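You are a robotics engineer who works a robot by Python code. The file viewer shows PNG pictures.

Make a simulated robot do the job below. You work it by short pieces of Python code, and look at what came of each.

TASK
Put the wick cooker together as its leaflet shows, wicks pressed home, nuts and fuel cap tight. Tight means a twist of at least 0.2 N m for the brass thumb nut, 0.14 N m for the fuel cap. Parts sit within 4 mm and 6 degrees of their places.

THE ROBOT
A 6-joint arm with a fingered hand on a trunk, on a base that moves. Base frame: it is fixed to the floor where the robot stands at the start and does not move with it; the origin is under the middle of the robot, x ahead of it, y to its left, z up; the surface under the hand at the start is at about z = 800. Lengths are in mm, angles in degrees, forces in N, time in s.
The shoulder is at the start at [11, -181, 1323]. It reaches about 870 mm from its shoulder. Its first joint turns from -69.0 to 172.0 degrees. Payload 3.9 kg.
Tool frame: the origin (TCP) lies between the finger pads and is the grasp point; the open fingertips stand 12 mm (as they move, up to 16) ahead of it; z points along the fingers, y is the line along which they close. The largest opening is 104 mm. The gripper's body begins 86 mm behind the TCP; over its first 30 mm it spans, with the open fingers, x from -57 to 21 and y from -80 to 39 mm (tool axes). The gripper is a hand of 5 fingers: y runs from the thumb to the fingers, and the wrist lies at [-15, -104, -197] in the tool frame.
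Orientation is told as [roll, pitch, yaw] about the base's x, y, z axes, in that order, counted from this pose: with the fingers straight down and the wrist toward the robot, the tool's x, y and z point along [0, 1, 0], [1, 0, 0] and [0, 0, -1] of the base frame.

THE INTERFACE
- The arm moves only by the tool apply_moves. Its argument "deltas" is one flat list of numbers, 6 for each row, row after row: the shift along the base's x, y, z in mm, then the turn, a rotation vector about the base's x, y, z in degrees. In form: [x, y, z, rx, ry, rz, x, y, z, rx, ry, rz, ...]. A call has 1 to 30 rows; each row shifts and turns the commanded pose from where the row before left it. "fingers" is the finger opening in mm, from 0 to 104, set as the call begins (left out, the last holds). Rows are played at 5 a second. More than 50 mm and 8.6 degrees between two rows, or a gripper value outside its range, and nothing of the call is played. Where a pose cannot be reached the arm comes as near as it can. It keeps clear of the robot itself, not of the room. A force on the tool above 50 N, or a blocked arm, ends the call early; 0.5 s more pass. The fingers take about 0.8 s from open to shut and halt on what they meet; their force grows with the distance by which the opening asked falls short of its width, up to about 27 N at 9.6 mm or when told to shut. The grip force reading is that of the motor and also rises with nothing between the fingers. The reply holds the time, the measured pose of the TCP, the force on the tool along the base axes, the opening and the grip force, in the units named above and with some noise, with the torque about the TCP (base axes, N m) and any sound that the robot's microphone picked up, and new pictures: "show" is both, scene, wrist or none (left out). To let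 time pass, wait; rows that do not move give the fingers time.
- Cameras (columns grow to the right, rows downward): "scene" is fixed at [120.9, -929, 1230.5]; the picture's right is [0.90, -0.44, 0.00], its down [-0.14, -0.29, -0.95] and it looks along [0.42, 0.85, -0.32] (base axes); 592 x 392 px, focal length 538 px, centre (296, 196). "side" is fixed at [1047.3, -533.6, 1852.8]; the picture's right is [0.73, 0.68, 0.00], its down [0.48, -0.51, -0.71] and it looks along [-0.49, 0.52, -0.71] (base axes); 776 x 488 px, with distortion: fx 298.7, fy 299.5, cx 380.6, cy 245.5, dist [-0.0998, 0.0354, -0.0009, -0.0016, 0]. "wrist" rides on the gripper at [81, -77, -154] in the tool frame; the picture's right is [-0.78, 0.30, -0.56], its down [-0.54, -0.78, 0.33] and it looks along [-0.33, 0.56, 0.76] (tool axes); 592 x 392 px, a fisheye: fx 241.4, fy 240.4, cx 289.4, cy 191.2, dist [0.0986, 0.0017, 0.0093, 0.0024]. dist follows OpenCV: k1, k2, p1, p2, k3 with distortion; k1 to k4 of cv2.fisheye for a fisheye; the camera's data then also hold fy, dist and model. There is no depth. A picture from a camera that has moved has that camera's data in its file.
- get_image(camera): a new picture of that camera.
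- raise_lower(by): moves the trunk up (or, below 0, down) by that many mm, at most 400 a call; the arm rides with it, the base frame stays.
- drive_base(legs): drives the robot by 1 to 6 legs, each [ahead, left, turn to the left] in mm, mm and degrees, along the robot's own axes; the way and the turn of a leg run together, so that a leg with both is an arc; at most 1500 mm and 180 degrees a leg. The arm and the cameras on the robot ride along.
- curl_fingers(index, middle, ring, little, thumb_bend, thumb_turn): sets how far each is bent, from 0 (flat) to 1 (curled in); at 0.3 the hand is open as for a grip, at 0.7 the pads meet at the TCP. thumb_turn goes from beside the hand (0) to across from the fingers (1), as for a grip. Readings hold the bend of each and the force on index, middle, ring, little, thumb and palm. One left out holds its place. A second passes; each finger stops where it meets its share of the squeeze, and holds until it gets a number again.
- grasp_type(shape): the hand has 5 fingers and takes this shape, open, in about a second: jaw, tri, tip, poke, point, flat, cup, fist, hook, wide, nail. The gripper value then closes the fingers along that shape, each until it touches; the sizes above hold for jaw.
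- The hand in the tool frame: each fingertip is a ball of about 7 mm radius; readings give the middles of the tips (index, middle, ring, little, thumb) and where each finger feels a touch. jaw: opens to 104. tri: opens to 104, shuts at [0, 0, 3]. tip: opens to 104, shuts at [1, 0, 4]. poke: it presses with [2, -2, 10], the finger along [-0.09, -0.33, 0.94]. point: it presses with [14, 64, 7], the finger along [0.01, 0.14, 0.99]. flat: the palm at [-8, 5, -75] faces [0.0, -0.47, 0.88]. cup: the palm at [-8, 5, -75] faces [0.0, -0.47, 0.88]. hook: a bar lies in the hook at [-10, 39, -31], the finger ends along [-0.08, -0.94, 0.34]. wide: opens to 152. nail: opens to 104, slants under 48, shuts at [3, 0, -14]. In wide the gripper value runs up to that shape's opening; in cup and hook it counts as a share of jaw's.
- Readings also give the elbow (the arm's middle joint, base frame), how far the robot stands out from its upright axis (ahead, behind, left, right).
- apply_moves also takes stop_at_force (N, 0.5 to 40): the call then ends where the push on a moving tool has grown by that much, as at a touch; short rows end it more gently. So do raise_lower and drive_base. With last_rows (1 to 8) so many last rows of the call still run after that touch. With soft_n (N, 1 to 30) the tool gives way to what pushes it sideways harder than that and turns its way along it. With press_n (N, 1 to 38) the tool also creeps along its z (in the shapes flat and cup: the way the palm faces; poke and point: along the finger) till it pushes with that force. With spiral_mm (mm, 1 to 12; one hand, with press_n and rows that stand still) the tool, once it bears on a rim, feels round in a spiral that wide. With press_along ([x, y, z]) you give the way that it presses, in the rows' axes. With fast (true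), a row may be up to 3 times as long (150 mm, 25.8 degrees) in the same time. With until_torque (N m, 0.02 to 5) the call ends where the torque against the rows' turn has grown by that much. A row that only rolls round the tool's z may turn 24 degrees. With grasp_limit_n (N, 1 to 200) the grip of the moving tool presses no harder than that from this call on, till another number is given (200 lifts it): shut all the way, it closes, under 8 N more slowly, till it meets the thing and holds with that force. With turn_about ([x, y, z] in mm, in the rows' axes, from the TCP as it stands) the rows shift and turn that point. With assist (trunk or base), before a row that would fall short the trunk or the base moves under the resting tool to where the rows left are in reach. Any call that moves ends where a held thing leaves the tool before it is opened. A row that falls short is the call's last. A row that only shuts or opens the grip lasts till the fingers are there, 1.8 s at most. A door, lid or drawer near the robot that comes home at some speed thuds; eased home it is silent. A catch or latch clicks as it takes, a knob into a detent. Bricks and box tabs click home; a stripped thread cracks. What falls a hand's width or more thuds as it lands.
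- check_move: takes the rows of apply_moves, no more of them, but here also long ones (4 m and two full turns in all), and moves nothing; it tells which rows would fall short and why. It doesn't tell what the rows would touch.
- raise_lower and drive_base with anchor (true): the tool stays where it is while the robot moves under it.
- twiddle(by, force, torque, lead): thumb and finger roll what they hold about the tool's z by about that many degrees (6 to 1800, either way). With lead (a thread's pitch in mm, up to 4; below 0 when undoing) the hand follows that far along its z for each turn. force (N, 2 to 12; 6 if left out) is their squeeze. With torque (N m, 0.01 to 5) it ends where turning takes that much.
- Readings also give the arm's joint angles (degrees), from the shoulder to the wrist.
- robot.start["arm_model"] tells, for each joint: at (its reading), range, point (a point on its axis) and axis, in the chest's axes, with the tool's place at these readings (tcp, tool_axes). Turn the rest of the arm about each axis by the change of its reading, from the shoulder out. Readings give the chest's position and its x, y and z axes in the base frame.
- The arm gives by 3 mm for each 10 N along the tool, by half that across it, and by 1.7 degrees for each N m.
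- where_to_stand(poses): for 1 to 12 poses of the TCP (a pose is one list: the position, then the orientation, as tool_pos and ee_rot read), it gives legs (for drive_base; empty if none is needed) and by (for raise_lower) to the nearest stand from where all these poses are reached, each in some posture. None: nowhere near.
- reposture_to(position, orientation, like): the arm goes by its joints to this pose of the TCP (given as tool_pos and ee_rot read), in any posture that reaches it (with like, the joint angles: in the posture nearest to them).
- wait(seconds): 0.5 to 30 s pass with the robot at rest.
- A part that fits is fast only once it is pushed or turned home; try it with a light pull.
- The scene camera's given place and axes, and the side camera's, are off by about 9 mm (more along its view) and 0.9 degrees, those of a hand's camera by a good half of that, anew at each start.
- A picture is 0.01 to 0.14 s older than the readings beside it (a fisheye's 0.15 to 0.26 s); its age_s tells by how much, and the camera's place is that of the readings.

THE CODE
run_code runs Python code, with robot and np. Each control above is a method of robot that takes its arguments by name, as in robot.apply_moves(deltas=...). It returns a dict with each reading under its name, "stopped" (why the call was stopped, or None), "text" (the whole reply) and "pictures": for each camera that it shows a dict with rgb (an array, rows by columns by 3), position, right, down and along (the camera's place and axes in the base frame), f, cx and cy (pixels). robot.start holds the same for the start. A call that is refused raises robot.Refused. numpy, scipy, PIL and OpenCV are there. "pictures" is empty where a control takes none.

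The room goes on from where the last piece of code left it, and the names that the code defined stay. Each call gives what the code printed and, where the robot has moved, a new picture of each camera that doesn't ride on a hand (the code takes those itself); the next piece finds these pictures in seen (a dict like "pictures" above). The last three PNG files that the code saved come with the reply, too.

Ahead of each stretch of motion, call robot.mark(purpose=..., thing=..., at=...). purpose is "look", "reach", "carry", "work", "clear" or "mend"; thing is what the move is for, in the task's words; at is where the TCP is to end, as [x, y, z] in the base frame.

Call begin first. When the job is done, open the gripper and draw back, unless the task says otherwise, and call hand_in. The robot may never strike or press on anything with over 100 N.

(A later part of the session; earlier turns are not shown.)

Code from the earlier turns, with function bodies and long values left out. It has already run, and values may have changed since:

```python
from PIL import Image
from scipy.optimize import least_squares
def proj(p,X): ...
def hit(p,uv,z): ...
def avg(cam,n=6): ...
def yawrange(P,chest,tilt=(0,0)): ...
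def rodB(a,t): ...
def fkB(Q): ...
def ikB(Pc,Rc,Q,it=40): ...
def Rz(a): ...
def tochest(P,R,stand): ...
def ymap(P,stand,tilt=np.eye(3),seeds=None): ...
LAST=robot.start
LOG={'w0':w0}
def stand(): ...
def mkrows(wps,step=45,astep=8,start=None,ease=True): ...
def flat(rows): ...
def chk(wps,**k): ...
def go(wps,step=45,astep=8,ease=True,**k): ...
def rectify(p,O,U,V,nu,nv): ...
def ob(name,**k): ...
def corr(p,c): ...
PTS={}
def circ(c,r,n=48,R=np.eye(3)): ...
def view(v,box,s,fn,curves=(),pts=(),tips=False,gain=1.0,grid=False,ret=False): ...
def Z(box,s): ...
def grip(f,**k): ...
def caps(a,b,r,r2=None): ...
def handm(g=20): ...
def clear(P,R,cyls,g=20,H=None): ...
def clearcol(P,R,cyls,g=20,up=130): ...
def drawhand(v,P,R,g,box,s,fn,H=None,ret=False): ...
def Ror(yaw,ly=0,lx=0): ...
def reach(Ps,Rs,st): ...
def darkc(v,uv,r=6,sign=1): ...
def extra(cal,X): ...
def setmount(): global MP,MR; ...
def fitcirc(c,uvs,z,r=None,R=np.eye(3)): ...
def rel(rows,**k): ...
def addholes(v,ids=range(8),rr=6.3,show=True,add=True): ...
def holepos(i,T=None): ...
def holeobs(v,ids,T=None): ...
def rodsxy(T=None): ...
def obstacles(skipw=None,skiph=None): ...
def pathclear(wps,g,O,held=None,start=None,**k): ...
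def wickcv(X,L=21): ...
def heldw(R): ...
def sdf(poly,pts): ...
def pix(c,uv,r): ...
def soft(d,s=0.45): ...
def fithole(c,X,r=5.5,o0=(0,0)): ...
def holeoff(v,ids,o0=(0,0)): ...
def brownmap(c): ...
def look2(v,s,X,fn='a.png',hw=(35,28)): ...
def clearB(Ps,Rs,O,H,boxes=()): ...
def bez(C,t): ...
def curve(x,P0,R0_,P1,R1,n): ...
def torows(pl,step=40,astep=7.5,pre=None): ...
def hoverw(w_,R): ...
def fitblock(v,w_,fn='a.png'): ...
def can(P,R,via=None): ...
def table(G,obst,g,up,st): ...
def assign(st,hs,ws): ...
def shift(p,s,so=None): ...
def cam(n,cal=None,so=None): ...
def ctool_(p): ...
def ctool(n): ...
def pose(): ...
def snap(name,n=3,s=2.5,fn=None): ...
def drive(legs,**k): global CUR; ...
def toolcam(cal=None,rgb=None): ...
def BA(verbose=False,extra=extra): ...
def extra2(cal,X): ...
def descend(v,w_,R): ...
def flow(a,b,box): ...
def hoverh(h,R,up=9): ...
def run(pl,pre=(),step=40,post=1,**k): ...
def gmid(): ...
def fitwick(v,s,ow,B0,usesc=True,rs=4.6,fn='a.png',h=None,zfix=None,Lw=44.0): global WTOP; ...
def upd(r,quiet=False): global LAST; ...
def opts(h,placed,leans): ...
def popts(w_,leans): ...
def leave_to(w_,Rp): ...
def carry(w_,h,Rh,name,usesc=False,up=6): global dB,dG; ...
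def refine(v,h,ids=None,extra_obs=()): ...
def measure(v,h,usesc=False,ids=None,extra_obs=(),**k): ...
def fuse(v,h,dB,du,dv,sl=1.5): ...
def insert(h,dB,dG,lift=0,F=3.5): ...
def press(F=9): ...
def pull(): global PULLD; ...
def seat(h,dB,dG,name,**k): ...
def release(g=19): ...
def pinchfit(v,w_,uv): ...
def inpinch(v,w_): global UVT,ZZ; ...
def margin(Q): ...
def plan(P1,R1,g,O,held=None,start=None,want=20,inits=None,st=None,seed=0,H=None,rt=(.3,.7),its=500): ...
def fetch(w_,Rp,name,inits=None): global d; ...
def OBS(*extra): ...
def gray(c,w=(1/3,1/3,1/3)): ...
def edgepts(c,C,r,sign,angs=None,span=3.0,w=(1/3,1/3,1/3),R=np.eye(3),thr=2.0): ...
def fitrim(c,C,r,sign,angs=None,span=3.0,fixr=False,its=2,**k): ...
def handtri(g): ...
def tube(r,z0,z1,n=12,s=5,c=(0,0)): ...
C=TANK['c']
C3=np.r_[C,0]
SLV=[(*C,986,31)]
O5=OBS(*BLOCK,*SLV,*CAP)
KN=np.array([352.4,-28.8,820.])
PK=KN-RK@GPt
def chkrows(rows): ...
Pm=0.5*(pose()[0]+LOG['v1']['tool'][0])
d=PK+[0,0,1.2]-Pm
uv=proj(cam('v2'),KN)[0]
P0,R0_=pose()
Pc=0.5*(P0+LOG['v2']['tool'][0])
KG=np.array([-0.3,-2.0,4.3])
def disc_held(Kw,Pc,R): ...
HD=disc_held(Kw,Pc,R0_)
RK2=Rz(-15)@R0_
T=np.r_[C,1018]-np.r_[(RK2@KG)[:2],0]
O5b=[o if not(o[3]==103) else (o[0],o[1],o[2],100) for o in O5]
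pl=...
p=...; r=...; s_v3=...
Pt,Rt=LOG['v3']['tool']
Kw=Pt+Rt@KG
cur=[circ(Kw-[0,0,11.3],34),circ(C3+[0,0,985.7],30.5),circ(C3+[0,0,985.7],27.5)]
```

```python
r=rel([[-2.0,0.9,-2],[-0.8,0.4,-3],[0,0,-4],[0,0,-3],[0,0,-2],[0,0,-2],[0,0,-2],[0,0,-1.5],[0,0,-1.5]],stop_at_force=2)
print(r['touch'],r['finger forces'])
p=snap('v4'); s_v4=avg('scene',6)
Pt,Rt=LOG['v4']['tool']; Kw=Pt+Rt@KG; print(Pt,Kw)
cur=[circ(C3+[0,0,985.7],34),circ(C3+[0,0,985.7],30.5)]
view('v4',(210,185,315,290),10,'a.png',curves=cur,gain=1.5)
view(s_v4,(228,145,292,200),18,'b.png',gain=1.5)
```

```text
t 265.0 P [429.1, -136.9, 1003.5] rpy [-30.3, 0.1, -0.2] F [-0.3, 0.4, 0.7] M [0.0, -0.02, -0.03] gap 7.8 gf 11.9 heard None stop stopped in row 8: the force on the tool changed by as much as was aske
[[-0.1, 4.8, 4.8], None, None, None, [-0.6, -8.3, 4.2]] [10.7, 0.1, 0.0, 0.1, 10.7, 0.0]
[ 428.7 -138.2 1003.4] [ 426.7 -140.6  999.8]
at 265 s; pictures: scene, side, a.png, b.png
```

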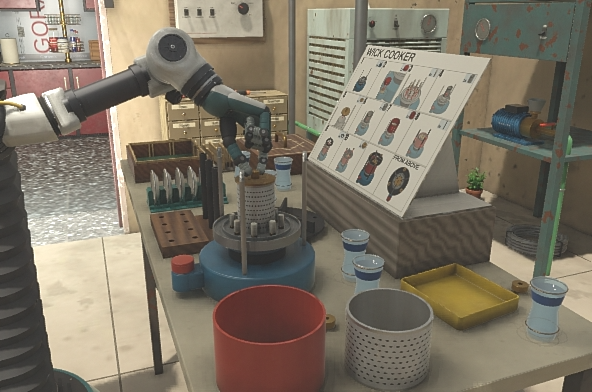

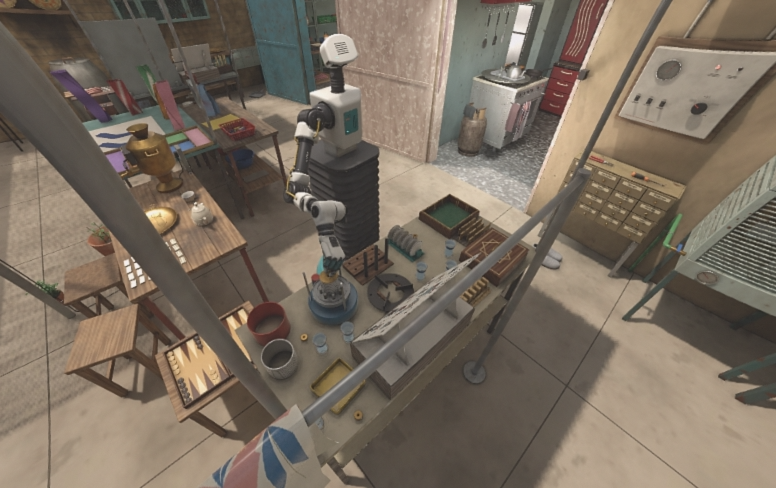

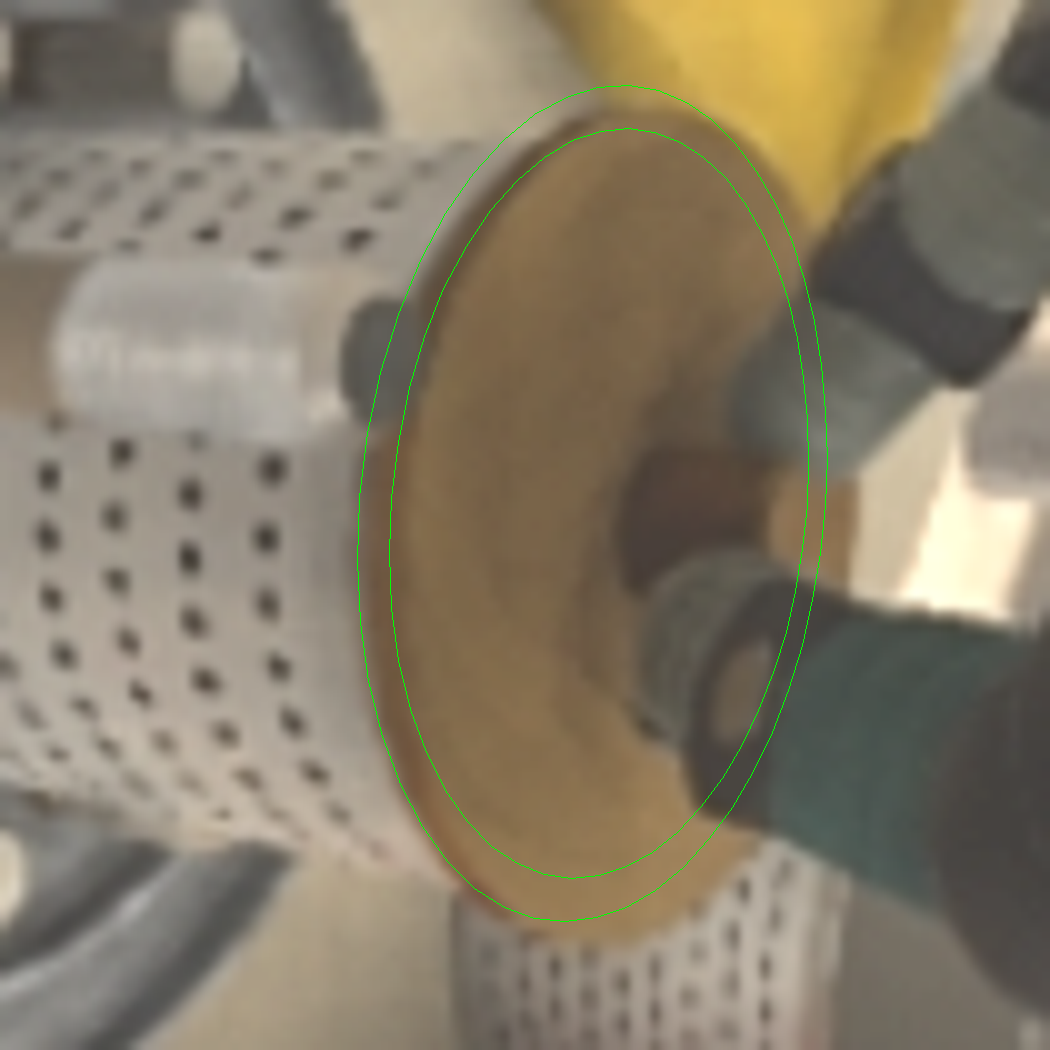

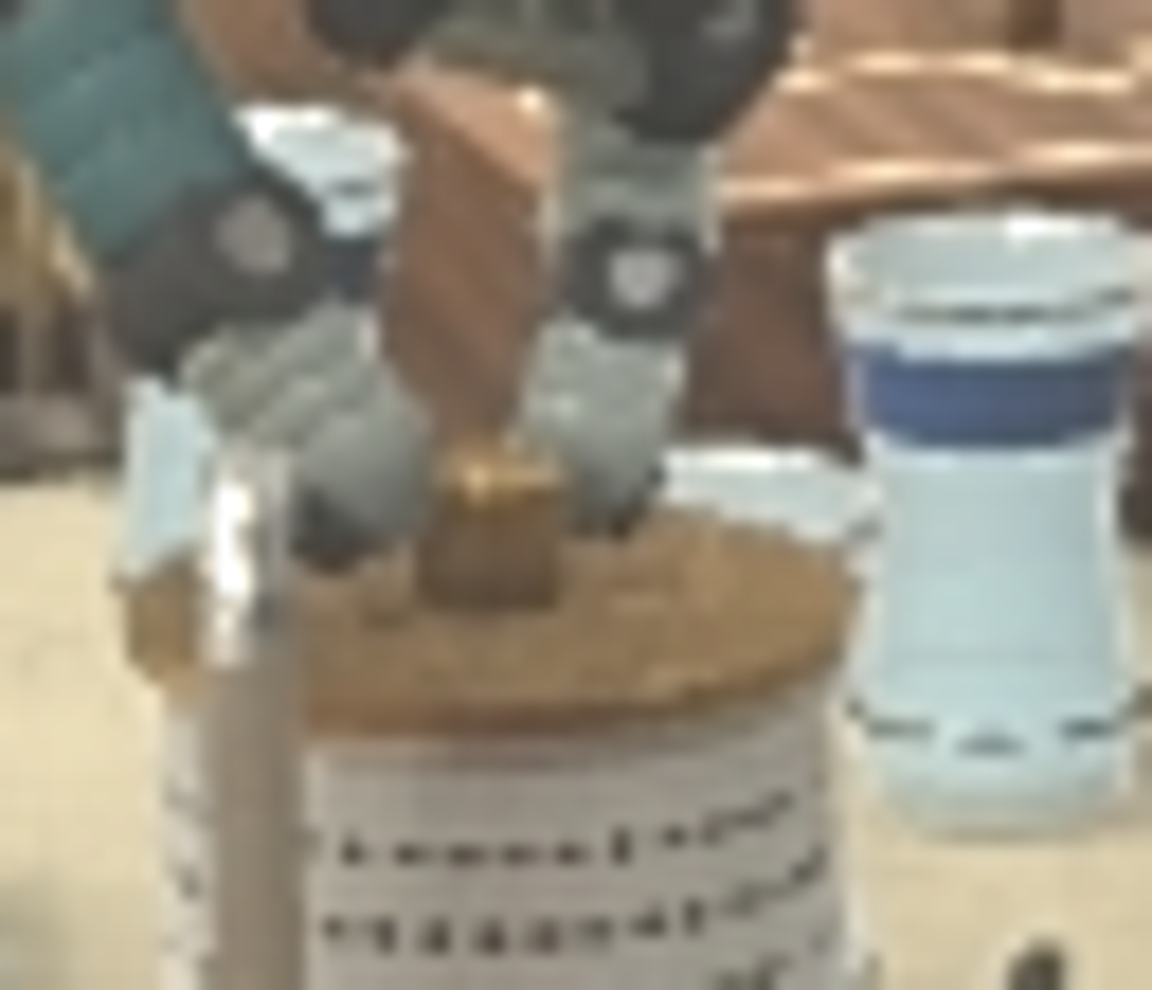

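```python
robot.mark(purpose='clear',thing='flame spreader',at=[428,-130,1050])
r=grip(30,grasp_limit_n=20)
sc2=avg('scene',8)
OS=np.array([485,-445,884.]); CA=np.array([341,-400,893.])
view(sc2,(200,270,450,392),6,'a.png',curves=[circ(OS,52),circ(CA,65),circ([*OS[:2],801],52),circ([*CA[:2],801],65)],gain=1.2)
view('w0',(0,0,592,392),2.5,'b.png',curves=[circ(OS,52),circ(CA,65),circ([*OS[:2],801],52),circ([*CA[:2],801],65)],gain=1.2)
```

```text
t 266.3 P [429.2, -137.0, 1003.3] rpy [-30.3, 0.1, -0.2] F [0.5, -0.3, 0.1] M [0.02, 0.02, -0.02] gap 30.0 gf 0.1 heard None stop
at 266 s; pictures: scene, side, a.png, b.png
```

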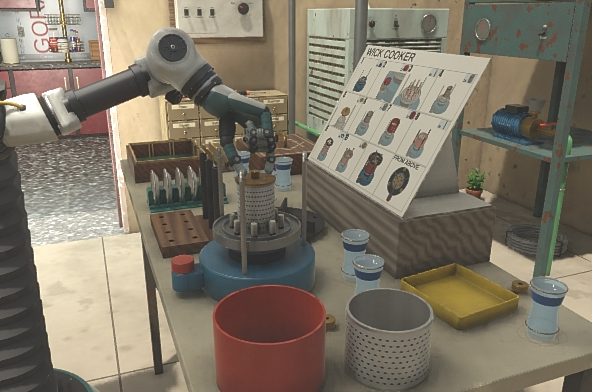

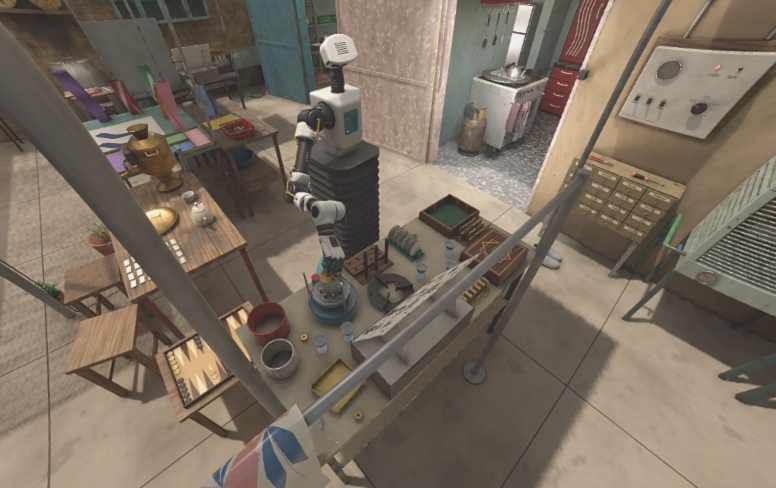

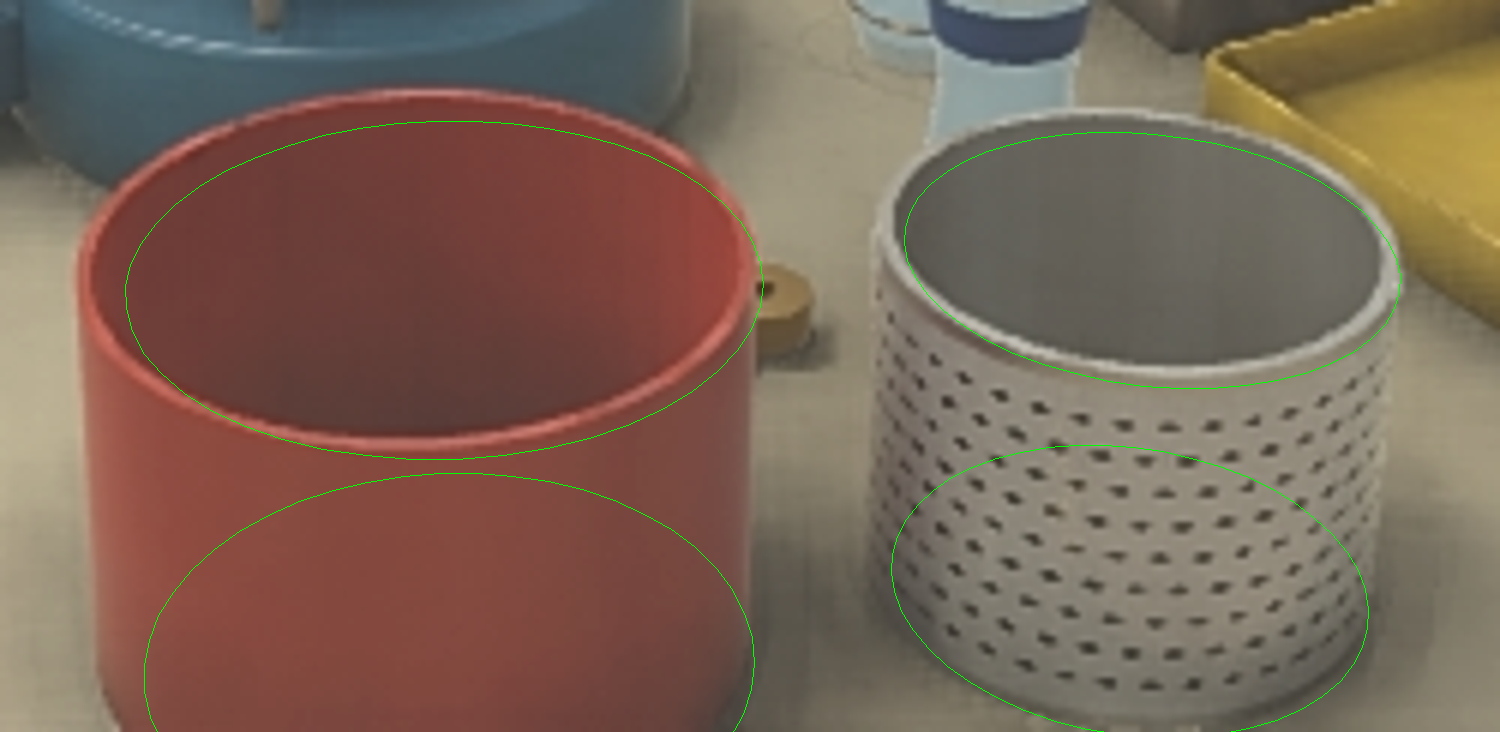

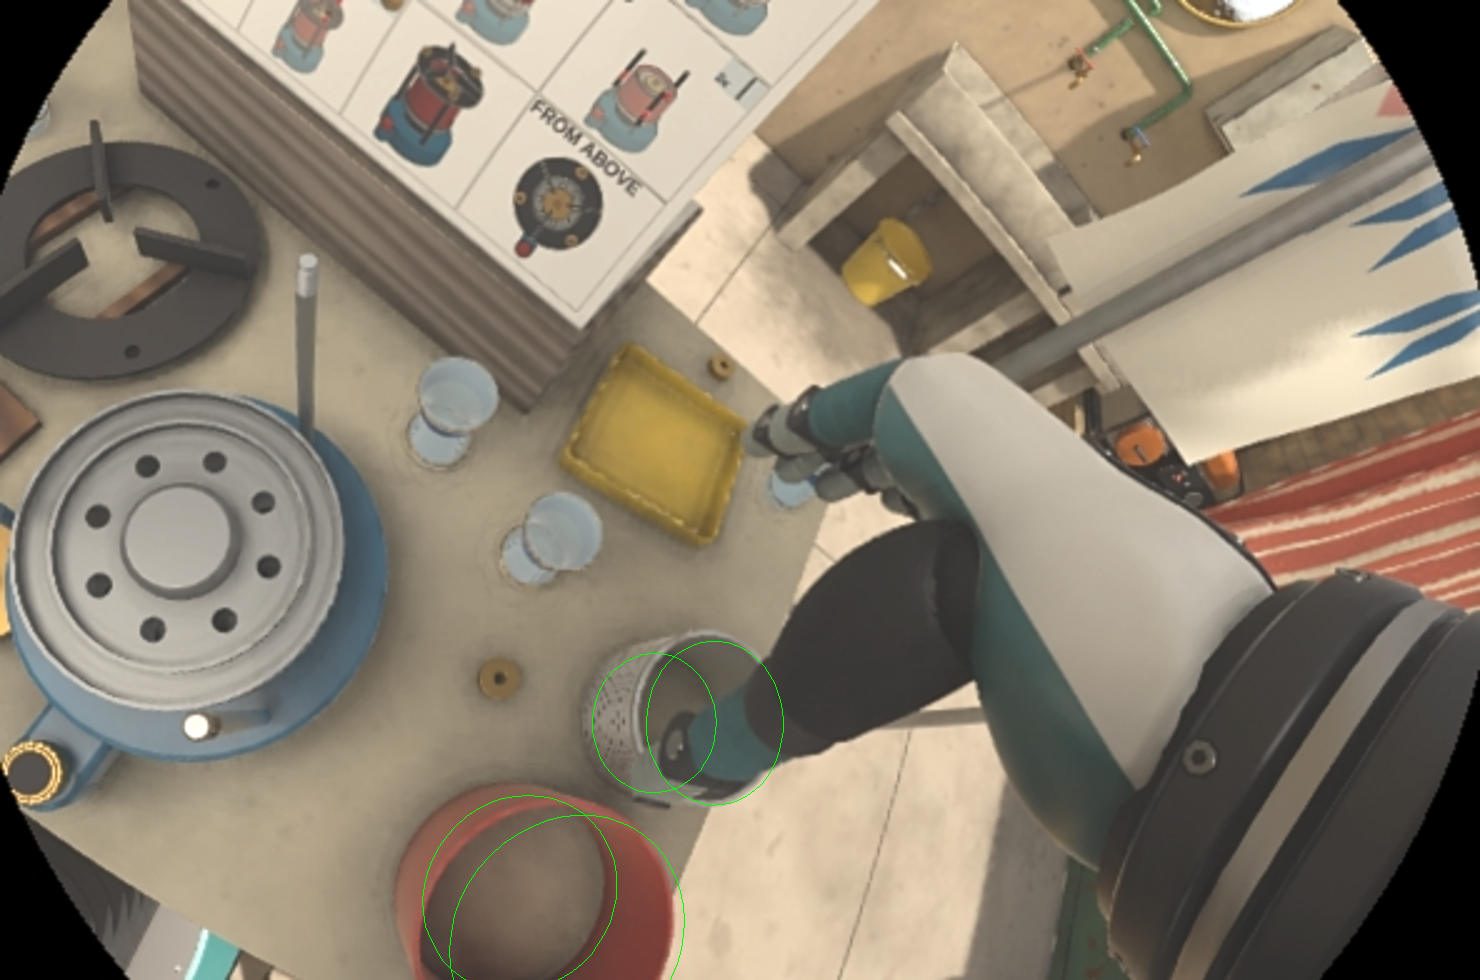

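```python
Zs=Z((200,270),6)
def fitmulti(obs,x0):
    # obs: list of (cam,[uv]) on one horizontal circle
    def f(x):
        out=[]
        for c,uvs in obs:
            cur=proj(c,circ(x[:3],x[3],n=360))
            for uv in uvs:
                d=cur-np.array(uv); i=np.argmin((d**2).sum(1)); t=cur[(i+1)%360]-cur[i-1 if i else 359]; t/=np.linalg.norm(t); out.append(d[i,0]*t[1]-d[i,1]*t[0])
        return np.array(out)
    s=least_squares(f,x0,loss='soft_l1',f_scale=0.4,diff_step=1e-4); print(s.x.round(1),'mad px %.2f'%np.median(np.abs(s.fun))); return s.x
c=cam(sc2)
ca=[Zs(*p) for p in[(90,272),(430,98),(744,262),(400,438),(200,398),(640,380),(200,160),(640,135)]]
os_=[Zs(*p) for p in[(893,225),(1110,120),(1383,265),(1170,366),(1000,330),(1320,340),(960,148),(1300,165)]]
for z in (886,890,895,900,905):
    print(z,fitcirc(c,ca,z),fitcirc(c,os_,z))
ims=[]
for v,X in (('u3',[335,-385,895]),('v3',[335,-385,895]),('v3',[486,-436,886]),('w0',[335,-385,895]),('w0',[486,-436,886]),('u4',[335,-385,895])):
    xy,_=fitcirc(c,ca if X[0]<400 else os_,X[2]); uv=proj(cam(v),X)[0]; box=(int(uv[0]-62),int(uv[1]-62),int(uv[0]-62)+124,int(uv[1]-62)+124)
    ims.append(np.array(view(v,box,4,None,curves=[circ([*xy[:2],X[2]],xy[2]),circ([*xy[:2],801],xy[2]+3)],ret=True,gain=1.3)))
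Image.fromarray(np.vstack([np.hstack(ims[:3]),np.hstack(ims[3:])])).save('a.png')
```

```text
886 (array([ 345.2, -379. ,   67.8]), np.float64(3.0824019887249676)) (array([ 484.6, -440.8,   50.9]), np.float64(1.0075895708801355))
890 (array([ 342.4, -385.2,   67. ]), np.float64(3.047872937552583)) (array([ 480.3, -446.3,   50.3]), np.float64(0.9963025569308002))
895 (array([ 339.1, -392.9,   66.1]), np.float64(3.0047116242282854)) (array([ 475. , -453.2,   49.6]), np.float64(0.9821937899530297))
900 (array([ 335.7, -400.7,   65.1]), np.float64(2.9615503090870945)) (array([ 469.6, -460. ,   48.9]), np.float64(0.9680850226153908))
905 (array([ 332.3, -408.4,   64.2]), np.float64(2.9183889954352438)) (array([ 464.3, -466.9,   48.2]), np.float64(0.9539762556163751))
at 266 s; pictures: a.png
```

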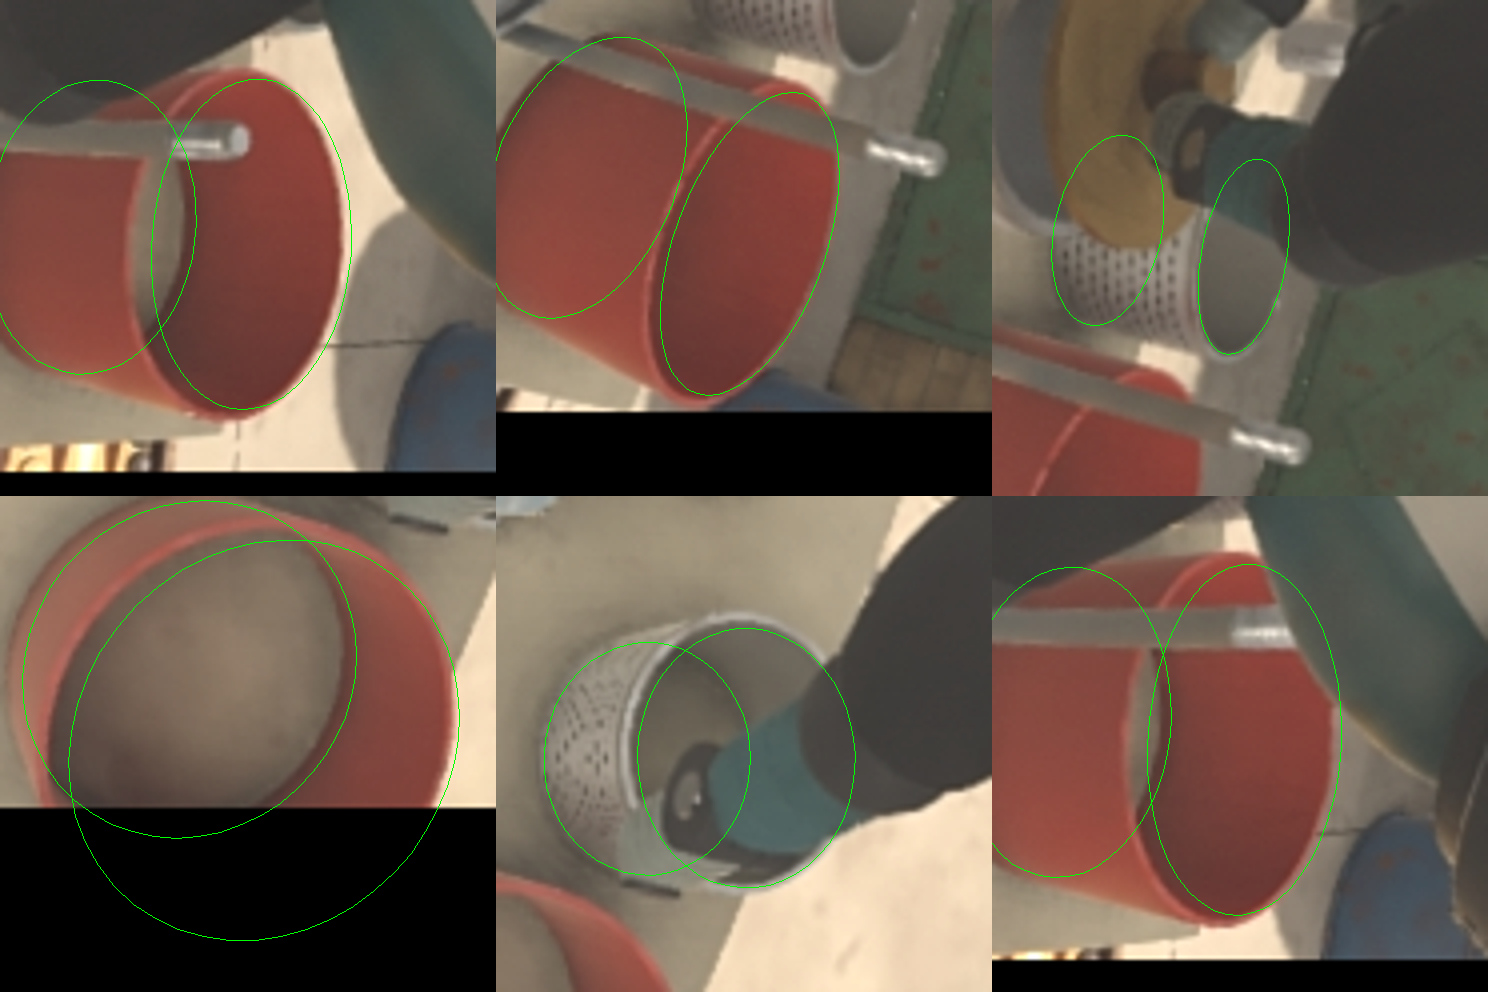

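```python
def autofit(cs,x0,sign,its=3,span=3,**k):
    x=np.array(x0,float)
    for it in range(its):
        obs=[(c,[uv for a,uv,g in edgepts(c,x[:3],x[3],sign,span=span if it==0 else 1.5,**k) if 2<uv[0]<590 and 2<uv[1]<389]) for c in cs]
        x=fitmulti(obs,x)
    return x
xC=autofit([cam(sc2),cam('u3'),cam('u4'),cam('v3'),cam('w0')],[341.5,-386,891,67.5],1,w=(1,0,0),thr=4)
xO=autofit([cam(sc2),cam('v3'),cam('w0')],[486,-438,885,52],1,thr=4)
box=(175,185,355,392); view('t5',box,6,'a.png',curves=[circ(C3+[0,0,z],r_) for r_,z in((50,900.7),(52,904),(72,905),(75,905))],gain=1.3)
for st in [(-80,250,0,0),(-80,200,0,0),(-80,150,0,0),(-80,100,0,0),(-80,50,0,0),(-80,0,0,0)]:
    print(st)
    for P in ([486,-438,860],[486,-438,1000],[341,-386,866],[341,-386,1000],[380,-280,1100],[427,-141,1105],[427,-141,965]):
        s,Q=ymap(np.array(P,float),st); print('  ',P,s,Q[8].round())
```

```text
[ 339.6 -387.9  892.4   67.5] mad px 0.33
[ 339.5 -388.   892.5   67.5] mad px 0.32
[ 339.4 -388.   892.5   67.5] mad px 0.33
[ 485.8 -438.5  885.2   51.8] mad px 0.21
[ 485.8 -438.5  885.3   51.8] mad px 0.22
[ 485.8 -438.5  885.3   51.8] mad px 0.20
(-80, 250, 0, 0)
   [486, -438, 860] ..................... [ 58.  34.   0.   8.  27. -37. -15.]
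   [486, -438, 1000] ..................... [ 71.  38.   0.   9.  20. -49. -15.]
   [341, -386, 866] ..##########......... [  6.  49.   0.  67.  39. -46.  18.]
   [341, -386, 1000] .######+++..#........ [ -7.  73.   0.  87.  53. -50.  36.]
   [380, -280, 1100] ....++##+++++#+...... [ 11.  65.   0. 104.  43. -80.  42.]
   [427, -141, 1105] .....+++#######...... [  31.   25.    0.  107.    8. -105.   28.]
   [427, -141, 965] ..++############++... [ 17.  21.   0.  99.   3. -83.  30.]
(-80, 200, 0, 0)
   [486, -438, 860] ..................... [ 58.  32.   0.   7.  23. -34. -10.]
   [486, -438, 1000] ......###............ [ 58.  37.   0.  30.  20. -56.  -2.]
   [341, -386, 866] .############........ [ -0.  48.   0.  79.  31. -49.  29.]
   [341, -386, 1000] +++####++.+..##...... [-22.  83.   0.  97.  48. -43.  57.]
   [380, -280, 1100] .....++##++++##...... [ 14.  57.   0. 111.  36. -89.  44.]
   [427, -141, 1105] .....++++#####+...... [  33.   14.    0.  109.   -3. -108.   24.]
   [427, -141, 965] ...+############+.... [ 18.  12.   0. 101.  -5. -86.  28.]
(-80, 150, 0, 0)
   [486, -438, 860] ..................... [ 52.  30.   0.  18.  18. -37.   1.]
   [486, -438, 1000] ....#######.......... [ 43.  36.   0.  54.  20. -66.  10.]
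   [341, -386, 866] ###############...... [ -4.  45.   0.  88.  24. -53.  36.]
   [341, -386, 1000] ...+####+..++##+..... [-22.  81.   0. 106.  41. -49.  65.]
   [380, -280, 1100] ......++##+++##+..... [  18.   44.    0.  116.   26. -100.   41.]
   [427, -141, 1105] .....++++++###+...... [  34.    3.    0.  109.  -15. -109.   20.]
   [427, -141, 965] ...+++++########+.... [ 18.   3.   0. 102. -15. -87.  26.]
(-80, 100, 0, 0)
   [486, -438, 860] .....+####........... [ 38.  27.   0.  42.  13. -47.  14.]
   [486, -438, 1000] ...+########......... [ 37.  33.   0.  67.  17. -72.  17.]
   [341, -386, 866] ++##############..... [ -5.  39.   0.  95.  17. -59.  40.]
   [341, -386, 1000] ....+###+...++##..... [-11.  66.   0. 113.  33. -67.  58.]
   [380, -280, 1100] .......++######+..... [  23.   30.    0.  119.   13. -108.   34.]
   [427, -141, 1105] .....++++++++++...... [  34.   -7.    0.  108.  -26. -108.   17.]
   [427, -141, 965] ...+++++++######+.... [ 19.  -7.   0. 101. -24. -86.  25.]
(-80, 50, 0, 0)
   [486, -438, 860] .....#######......... [ 31.  24.   0.  55.   8. -53.  21.]
   [486, -438, 1000] ...###########....... [ 33.  29.   0.  76.  12. -76.  22.]
   [341, -386, 866] .++##############++.. [ -5.  32.   0. 100.   9. -64.  40.]
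   [341, -386, 1000] ....++###+..++##+.... [ -4.  51.   0. 118.  24. -80.  51.]
   [380, -280, 1100] .......+++#####+..... [  26.   15.    0.  120.   -2. -113.   26.]
   [427, -141, 1105] .....+++++++++....... [  34.  -18.    0.  106.  -36. -104.   15.]
   [427, -141, 965] ...+++++++++####+.... [ 19. -16.   0.  99. -33. -84.  24.]
(-80, 0, 0, 0)
   [486, -438, 860] ....#########........ [ 27.  19.   0.  63.   2. -58.  26.]
   [486, -438, 1000] ..#############...... [ 32.  24.   0.  82.   6. -81.  24.]
   [341, -386, 866] ..+##############+... [ -4.  23.   0. 104.   1. -69.  38.]
   [341, -386, 1000] .....+#####++###+.... [  2.  35.   0. 122.  13. -91.  43.]
   [380, -280, 1100] ......+++++####+..... [  28.    1.    0.  119.  -18. -113.   18.]
   [427, -141, 1105] ..........+++........ [  34.  -23.    0.  103.  -46. -100.   15.]
   [427, -141, 965] ...+.....+++++#++.... [ 18. -23.   0.  96. -41. -81.  25.]
at 266 s; pictures: a.png
```

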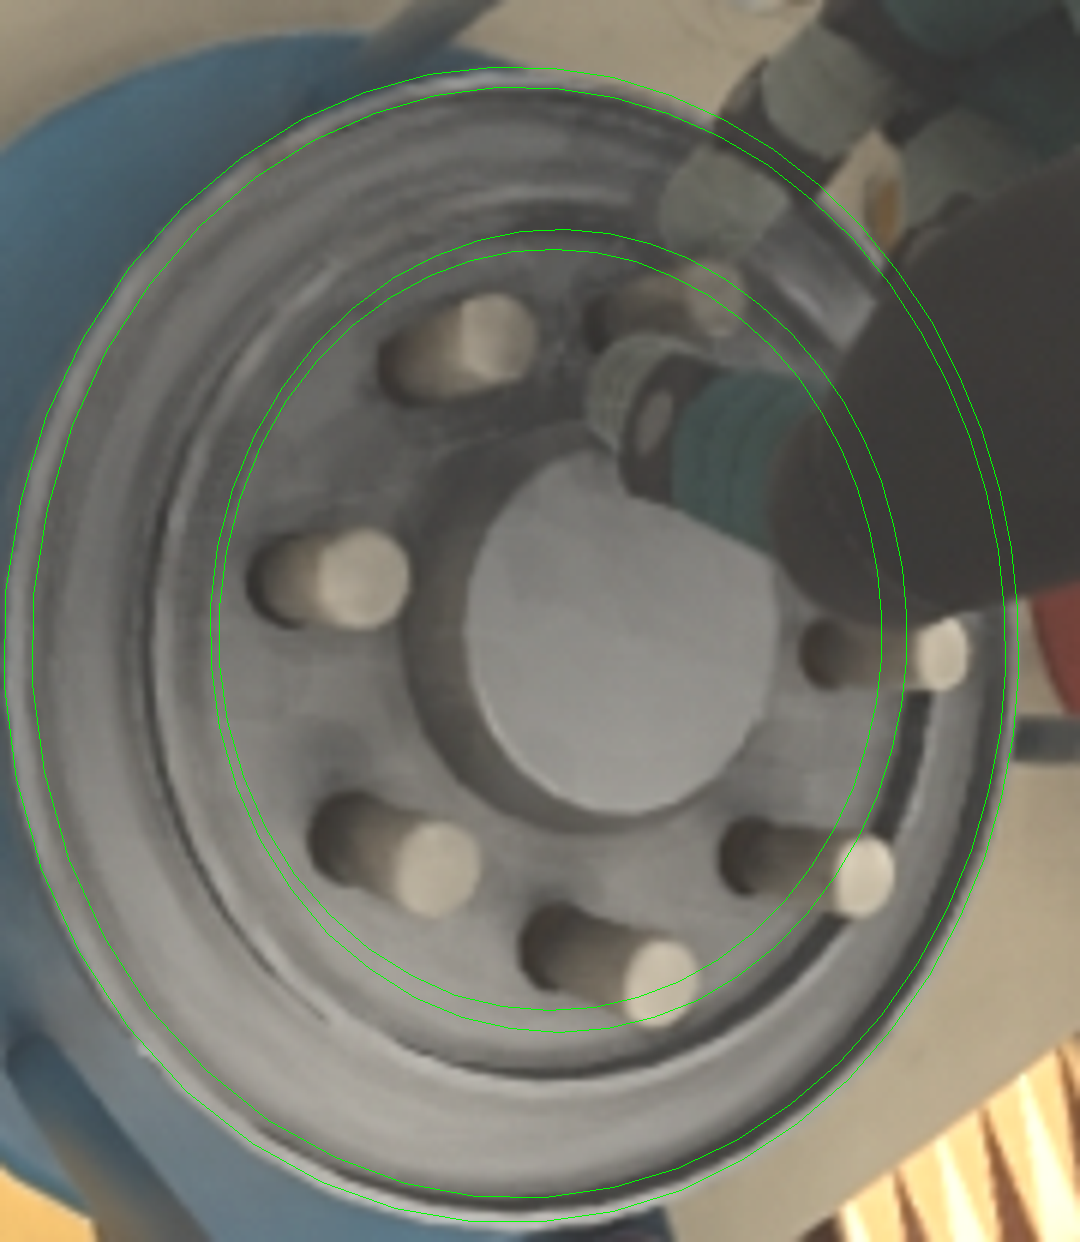

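```python
PS=[([486,-438,852],-58),([486,-438,950],-58),([470,-300,1060],-45),([427,-141,1075],-36),([427,-141,952],-36),([340,-388,858],-36),([350,-375,970],-36),([400,-290,1090],-36),([427,-141,1098],-36),([427,-141,958],-36)]
Ps_=[np.array(a,float) for a,b in PS]; Rs_=[Ror(b) for a,b in PS]
res=[]
for x in (-140,-110,-80,-50):
  for y in (40,70,100,130):
    for h in (0,):
      for z in (0,30):
        m,Q=reach(Ps_,Rs_,(x,y,h,z)); res.append((m.min().round(),x,y,h,z,m.round().astype(int).tolist(),Q[:,0].min().round()))
res.sort(reverse=True)
for r_ in res[:10]: print(r_)
print(robot.where_to_stand(poses=[list(a)+[0,0,b] for a,b in PS])['text'])
```

```text
(np.float64(3.0), -50, 130, 0, 30, [22, 42, 21, 6, 3, 32, 14, 16, 7, 3], np.float64(-14.0))
(np.float64(3.0), -50, 130, 0, 0, [36, 42, 17, 8, 4, 27, 3, 11, 4, 4], np.float64(-19.0))
(np.float64(0.0), -80, 100, 0, 0, [27, 40, 18, 3, 0, 35, 24, 8, 4, 0], np.float64(-4.0))
(np.float64(-2.0), -50, 100, 0, 30, [35, 39, 19, 0, -2, 35, 20, 11, 0, -2], np.float64(-12.0))
(np.float64(-2.0), -50, 100, 0, 0, [36, 40, 15, 1, -2, 31, 12, 6, 2, -2], np.float64(-14.0))
(np.float64(-5.0), -80, 70, 0, 30, [25, 35, 21, -4, -5, 32, 34, 11, -3, -5], np.float64(-3.0))
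(np.float64(-5.0), -80, 70, 0, 0, [34, 36, 17, -3, -5, 35, 31, 6, -2, -5], np.float64(-4.0))
(np.float64(-7.0), -110, 40, 0, 0, [25, 33, 20, -6, -7, 28, 29, 8, -5, -7], np.float64(3.0))
(np.float64(-8.0), -50, 70, 0, 30, [32, 35, 18, -7, -8, 35, 27, 8, -6, -8], np.float64(-10.0))
(np.float64(-8.0), -50, 70, 0, 0, [33, 37, 13, -6, -8, 36, 22, 3, -5, -8], np.float64(-11.0))
legs: [[75.0, -300.0, 0.0], [0.0, 0.0, -15.0]]
by: 0.0
at 266 s; pictures: scene, side
```

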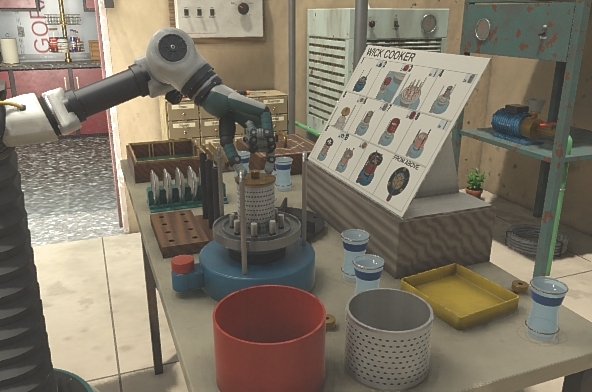

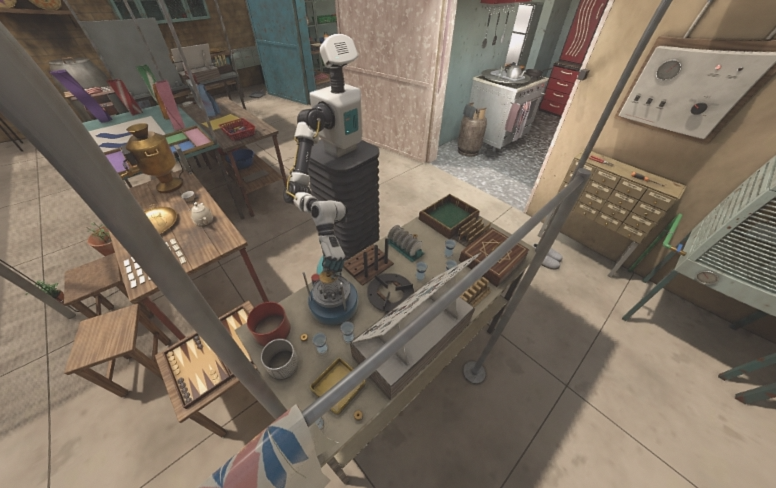

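```python
res=[]
for x in (-110,-80,-50,-20):
  for y in (100,130,160,190,220):
    for h in (0,-10,-20,-30):
        m,Q=reach(Ps_,Rs_,(x,y,h,0)); res.append((m.min().round(),x,y,h,m.round().astype(int).tolist(),Q[:,0].min().round(),Q[:,3].min().round()))
res.sort(reverse=True)
for r_ in res[:14]: print(r_)
```

```text
(np.float64(3.0), -50, 130, 0, [36, 42, 17, 8, 4, 27, 3, 11, 4, 4], np.float64(-19.0), np.float64(38.0))
(np.float64(0.0), -80, 100, 0, [27, 40, 18, 3, 0, 35, 24, 8, 4, 0], np.float64(-4.0), np.float64(29.0))
(np.float64(-2.0), -50, 100, 0, [36, 40, 15, 1, -2, 31, 12, 6, 2, -2], np.float64(-14.0), np.float64(47.0))
(np.float64(-3.0), -20, 160, -10, [16, 37, 20, -1, -3, 37, 28, 10, 0, -3], np.float64(2.0), np.float64(18.0))
(np.float64(-8.0), -50, 160, 0, [21, 40, 19, 7, 10, 24, -8, 17, 3, 10], np.float64(-28.0), np.float64(23.0))
(np.float64(-9.0), -20, 130, -10, [32, 34, 18, -8, -9, 34, 33, 7, -7, -9], np.float64(0.0), np.float64(36.0))
(np.float64(-99.0), -20, 220, 0, [-99, 34, 24, 5, 22, 15, -99, -99, 2, 23], np.float64(-48.0), np.float64(10.0))
(np.float64(-99.0), -20, 220, -10, [-99, 18, 25, 10, 9, 33, 23, 18, 7, 9], np.float64(7.0), np.float64(2.0))
(np.float64(-99.0), -20, 220, -20, [-99, -99, 23, 0, -2, 34, 38, 17, 1, -2], np.float64(22.0), np.float64(2.0))
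(np.float64(-99.0), -20, 220, -30, [-99, -99, 13, -99, -12, 25, 26, 16, -99, -12], np.float64(26.0), np.float64(2.0))
(np.float64(-99.0), -20, 190, 0, [28, 35, 20, 4, 16, 16, -99, -99, 0, 16], np.float64(-19.0), np.float64(30.0))
(np.float64(-99.0), -20, 190, -10, [-99, 38, 22, 6, 3, 35, 25, 14, 7, 3], np.float64(4.0), np.float64(2.0))
(np.float64(-99.0), -20, 190, -20, [-99, -99, 19, -6, -8, 31, 34, 15, -6, -8], np.float64(19.0), np.float64(2.0))
(np.float64(-99.0), -20, 190, -30, [-99, -99, 9, -99, -99, 21, 22, 11, -99, -99], np.float64(24.0), np.float64(3.0))
at 266 s; pictures: none, as the robot has not moved
```

```python
res=[]
for x in (-65,-50,-35,-20):
  for y in (130,145,160,175):
    for h in (-2,-4,-6):
      for z in (0,):
        m,Q=reach(Ps_,Rs_,(x,y,h,z)); res.append((float(min(m.min(),(Q[:,3].min()-12)/2).round(1)),x,y,h,z,m.round().astype(int).tolist(),int(Q[:,0].min()),int(Q[:,3].min())))
res.sort(reverse=True)
for r_ in res[:12]: print(r_)
P0,R0_=pose()
for P in ([430,-135,1060],[440,-160,1070],[440,-200,1070]):
    print(P,reach([np.array(P,float)],[Ror(-45)],stand()))
```

```text
(4.4, -35, 160, -4, 0, [23, 42, 19, 8, 4, 29, 13, 13, 5, 5], -8, 25)
(4.4, -50, 145, -2, 0, [25, 43, 19, 8, 4, 29, 13, 12, 5, 4], -9, 26)
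(4.3, -20, 175, -6, 0, [20, 42, 20, 8, 5, 29, 13, 14, 4, 5], -8, 22)
(3.3, -20, 160, -4, 0, [34, 42, 18, 7, 4, 27, 3, 14, 3, 4], -18, 36)
(3.1, -35, 145, -2, 0, [36, 42, 17, 7, 4, 27, 3, 13, 4, 4], -19, 37)
(2.3, -65, 130, -2, 0, [18, 41, 19, 6, 2, 33, 21, 10, 6, 2], -3, 20)
(2.1, -50, 145, -4, 0, [17, 41, 20, 5, 2, 33, 21, 11, 6, 2], -2, 18)
(1.7, -35, 160, -6, 0, [13, 41, 20, 5, 2, 33, 20, 12, 6, 2], -1, 15)
(1.4, -20, 160, -6, 0, [30, 41, 18, 5, 1, 30, 15, 12, 5, 1], -7, 31)
(1.4, -50, 130, -2, 0, [32, 41, 18, 5, 1, 31, 15, 10, 6, 1], -8, 34)
(1.3, -35, 145, -4, 0, [31, 41, 18, 5, 1, 31, 15, 11, 5, 1], -8, 33)
(0.9, -20, 175, -4, 0, [27, 41, 19, 6, 7, 25, 1, 17, 3, 7], -19, 28)
[430, -135, 1060] (array([27.5]), array([[ 30.5,  39.6,   0. ,  85.2,  14.8, -87.5,  36.1]]))
[440, -160, 1070] (array([29.7]), array([[ 35.5,  40. ,   0. ,  78.2,  14.9, -85.3,  32.2]]))
[440, -200, 1070] (array([29.8]), array([[ 39.3,  42.2,   0. ,  69.6,  16.9, -80.5,  27.7]]))
at 266 s; pictures: none, as the robot has not moved
```

```python
SPR=[(*C,990,34),(*C,1003,8)]
pl=plan([472,-157,1062],Ror(-56.4),30,OBS(*SLV,*SPR),start=(P0+[0,1,14],R0_),want=20,inits=[([435,-140,1060],[460,-150,1065])],its=500)
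print(pl['Ps'][::25].round().tolist())
if pl['ok']:
    r=run(pl,pre=[[0,0.4,5],[0,0.6,9]],post=0)
    if r is not None and not r['stopped'] and not r.get('heard'):
        robot.mark(purpose='reach',thing='outer sleeve',at=[486,-438,852])
        r=drive([[31,-266,-1.6]])
        r=upd(robot.grasp_type(shape='wide')); print(r['fingertips'])
        p=snap('x1',fn='a.png')
```

```text
plan: length 68 shortfall 0.0 reach margin 31 zmax 1063 [12 16 18 20 23 26 30 33 35 37 40 41]
[[429.0, -136.0, 1017.0], [435.0, -139.0, 1024.0], [440.0, -141.0, 1029.0], [446.0, -144.0, 1034.0], [452.0, -147.0, 1040.0], [458.0, -150.0, 1047.0], [463.0, -153.0, 1056.0], [469.0, -156.0, 1062.0]]
t 269.1 P [472.3, -157.1, 1062.1] rpy [-0.1, 0.1, -56.1] F [0.5, 0.0, 0.0] M [-0.04, 0.0, 0.02] gap 30.0 gf 0.0 heard None stop 
t 272.0 P [482.2, -437.4, 1061.1] rpy [-0.1, -0.1, -57.6] F [-0.4, 0.0, 0.4] M [0.0, -0.04, -0.04] gap 30.0 gf 0.1 heard None stop 
(-49.4, 145.0, -2.1, -0.900000000000091)
t 272.9 P [482.2, -437.2, 1060.9] rpy [-0.1, -0.1, -57.6] F [0.6, 0.5, 0.4] M [0.01, -0.03, 0.03] gap 149.2 gf 0.0 heard None stop 
[[6.5, 80.8, -14.1], [-13.3, 78.2, -10.4], [-28.3, 74.5, -11.9], [-48.4, 69.1, -29.4], [-0.7, -82.2, -14.9]]
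at 273 s; pictures: scene, side, a.png
```

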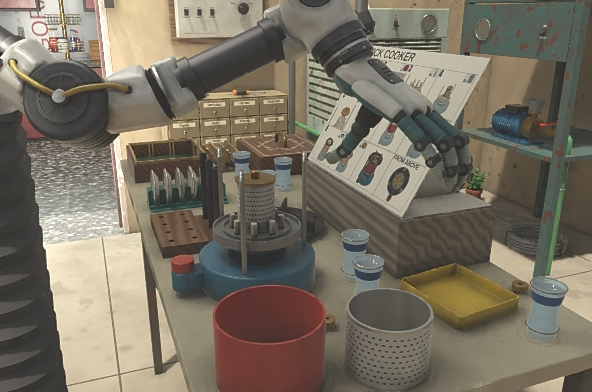

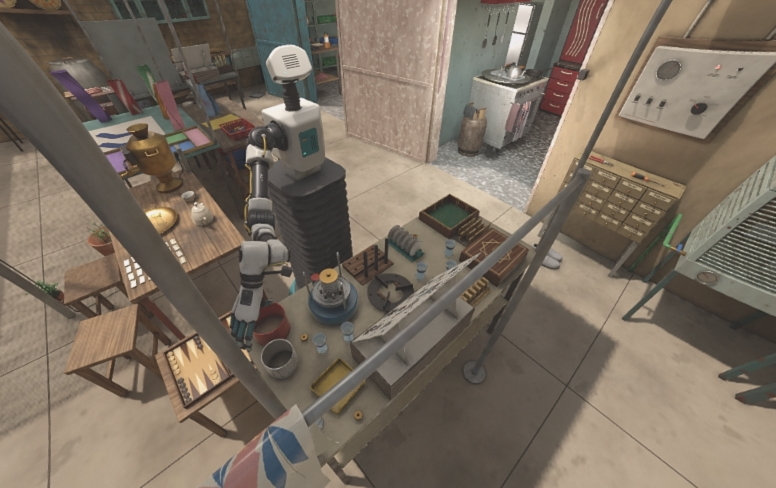

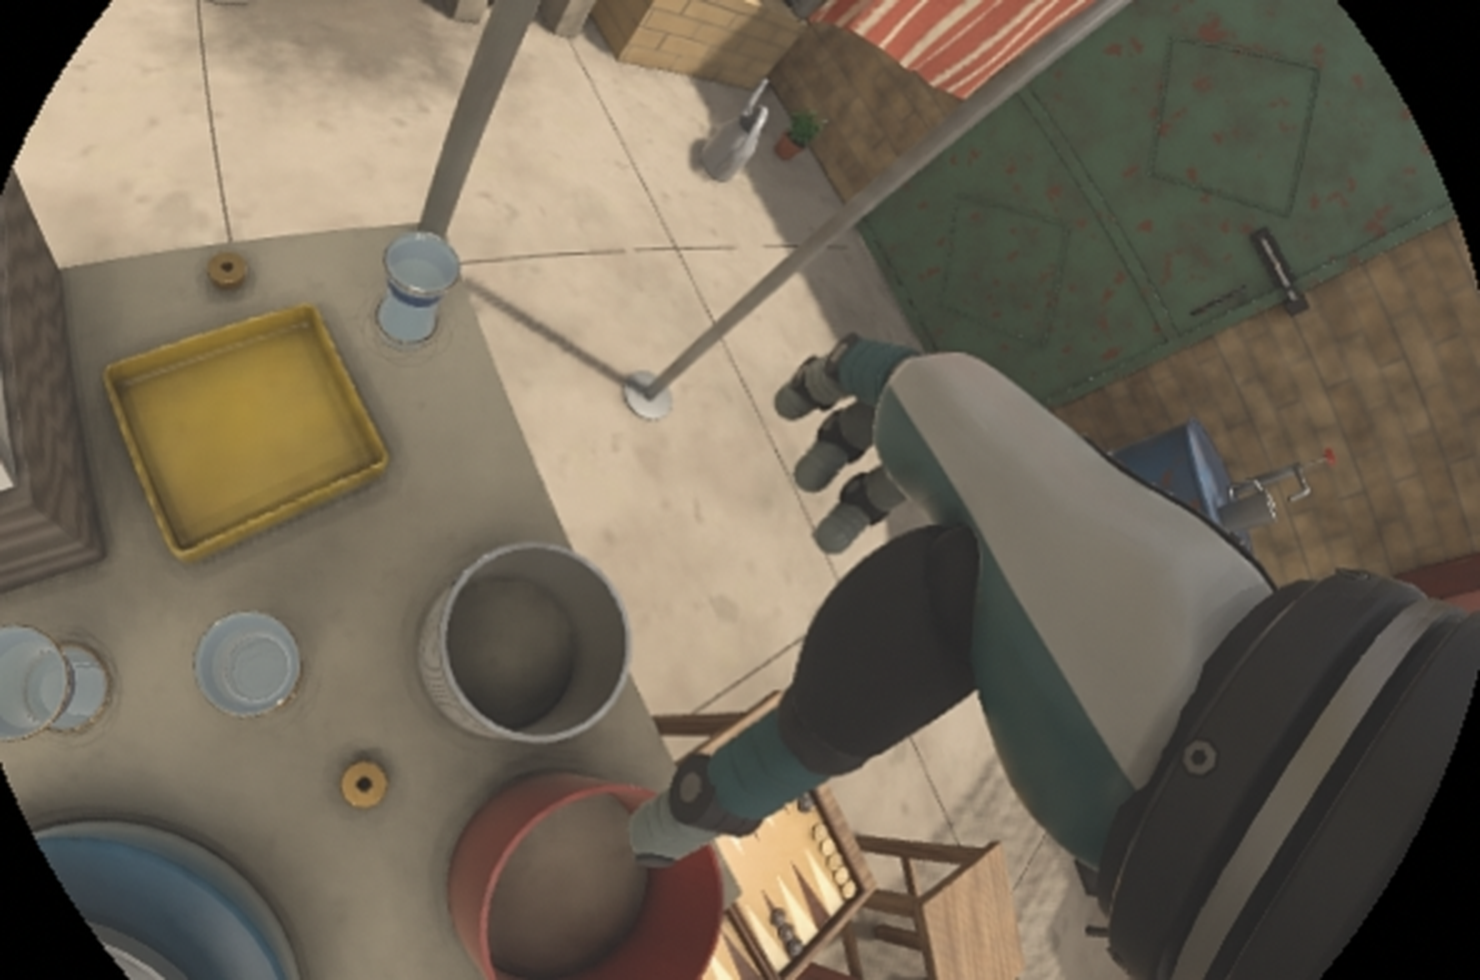

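```python
c=cam('x1'); print(pose()[0],LOG['x1']['tool'][0])
fitrim(c,[486,-438.5,885.3],52,1,span=5,its=3)
fitrim(c,[339.5,-388,892.5],67.5,1,span=4,its=3,w=(1,0,0),angs=range(-30,200,8))
print(hit(c,(364/2.5,784/2.5),813),hit(c,(227/2.5,267/2.5),813),PTS['nut1'],PTS['nut2'])
view('x1',(120,200,320,392),6,'a.png',curves=[circ([486,-438.5,885.3],52),circ([486,-438.5,885.3],55),circ([339.5,-388,892.5],67.5),circ([339.5,-388,892.5],70.5),circ(PTS['nut1'],13)],gain=1.2)
```

```text
[ 482.2 -437.2 1060.9] [ 482.6 -437.  1061.5]
rim [ 486.6 -436.8  885.3] r 51.74 n 45 mad 0.13
rim [ 337.9 -387.   892.5] r 69.24 n 17 mad 0.36
[ 460.7 -320.4  813. ] [ 808.2 -372.   813. ] [ 463.2 -321.5  812.9] [ 809.5 -371.3  812.7]
at 273 s; pictures: a.png
```

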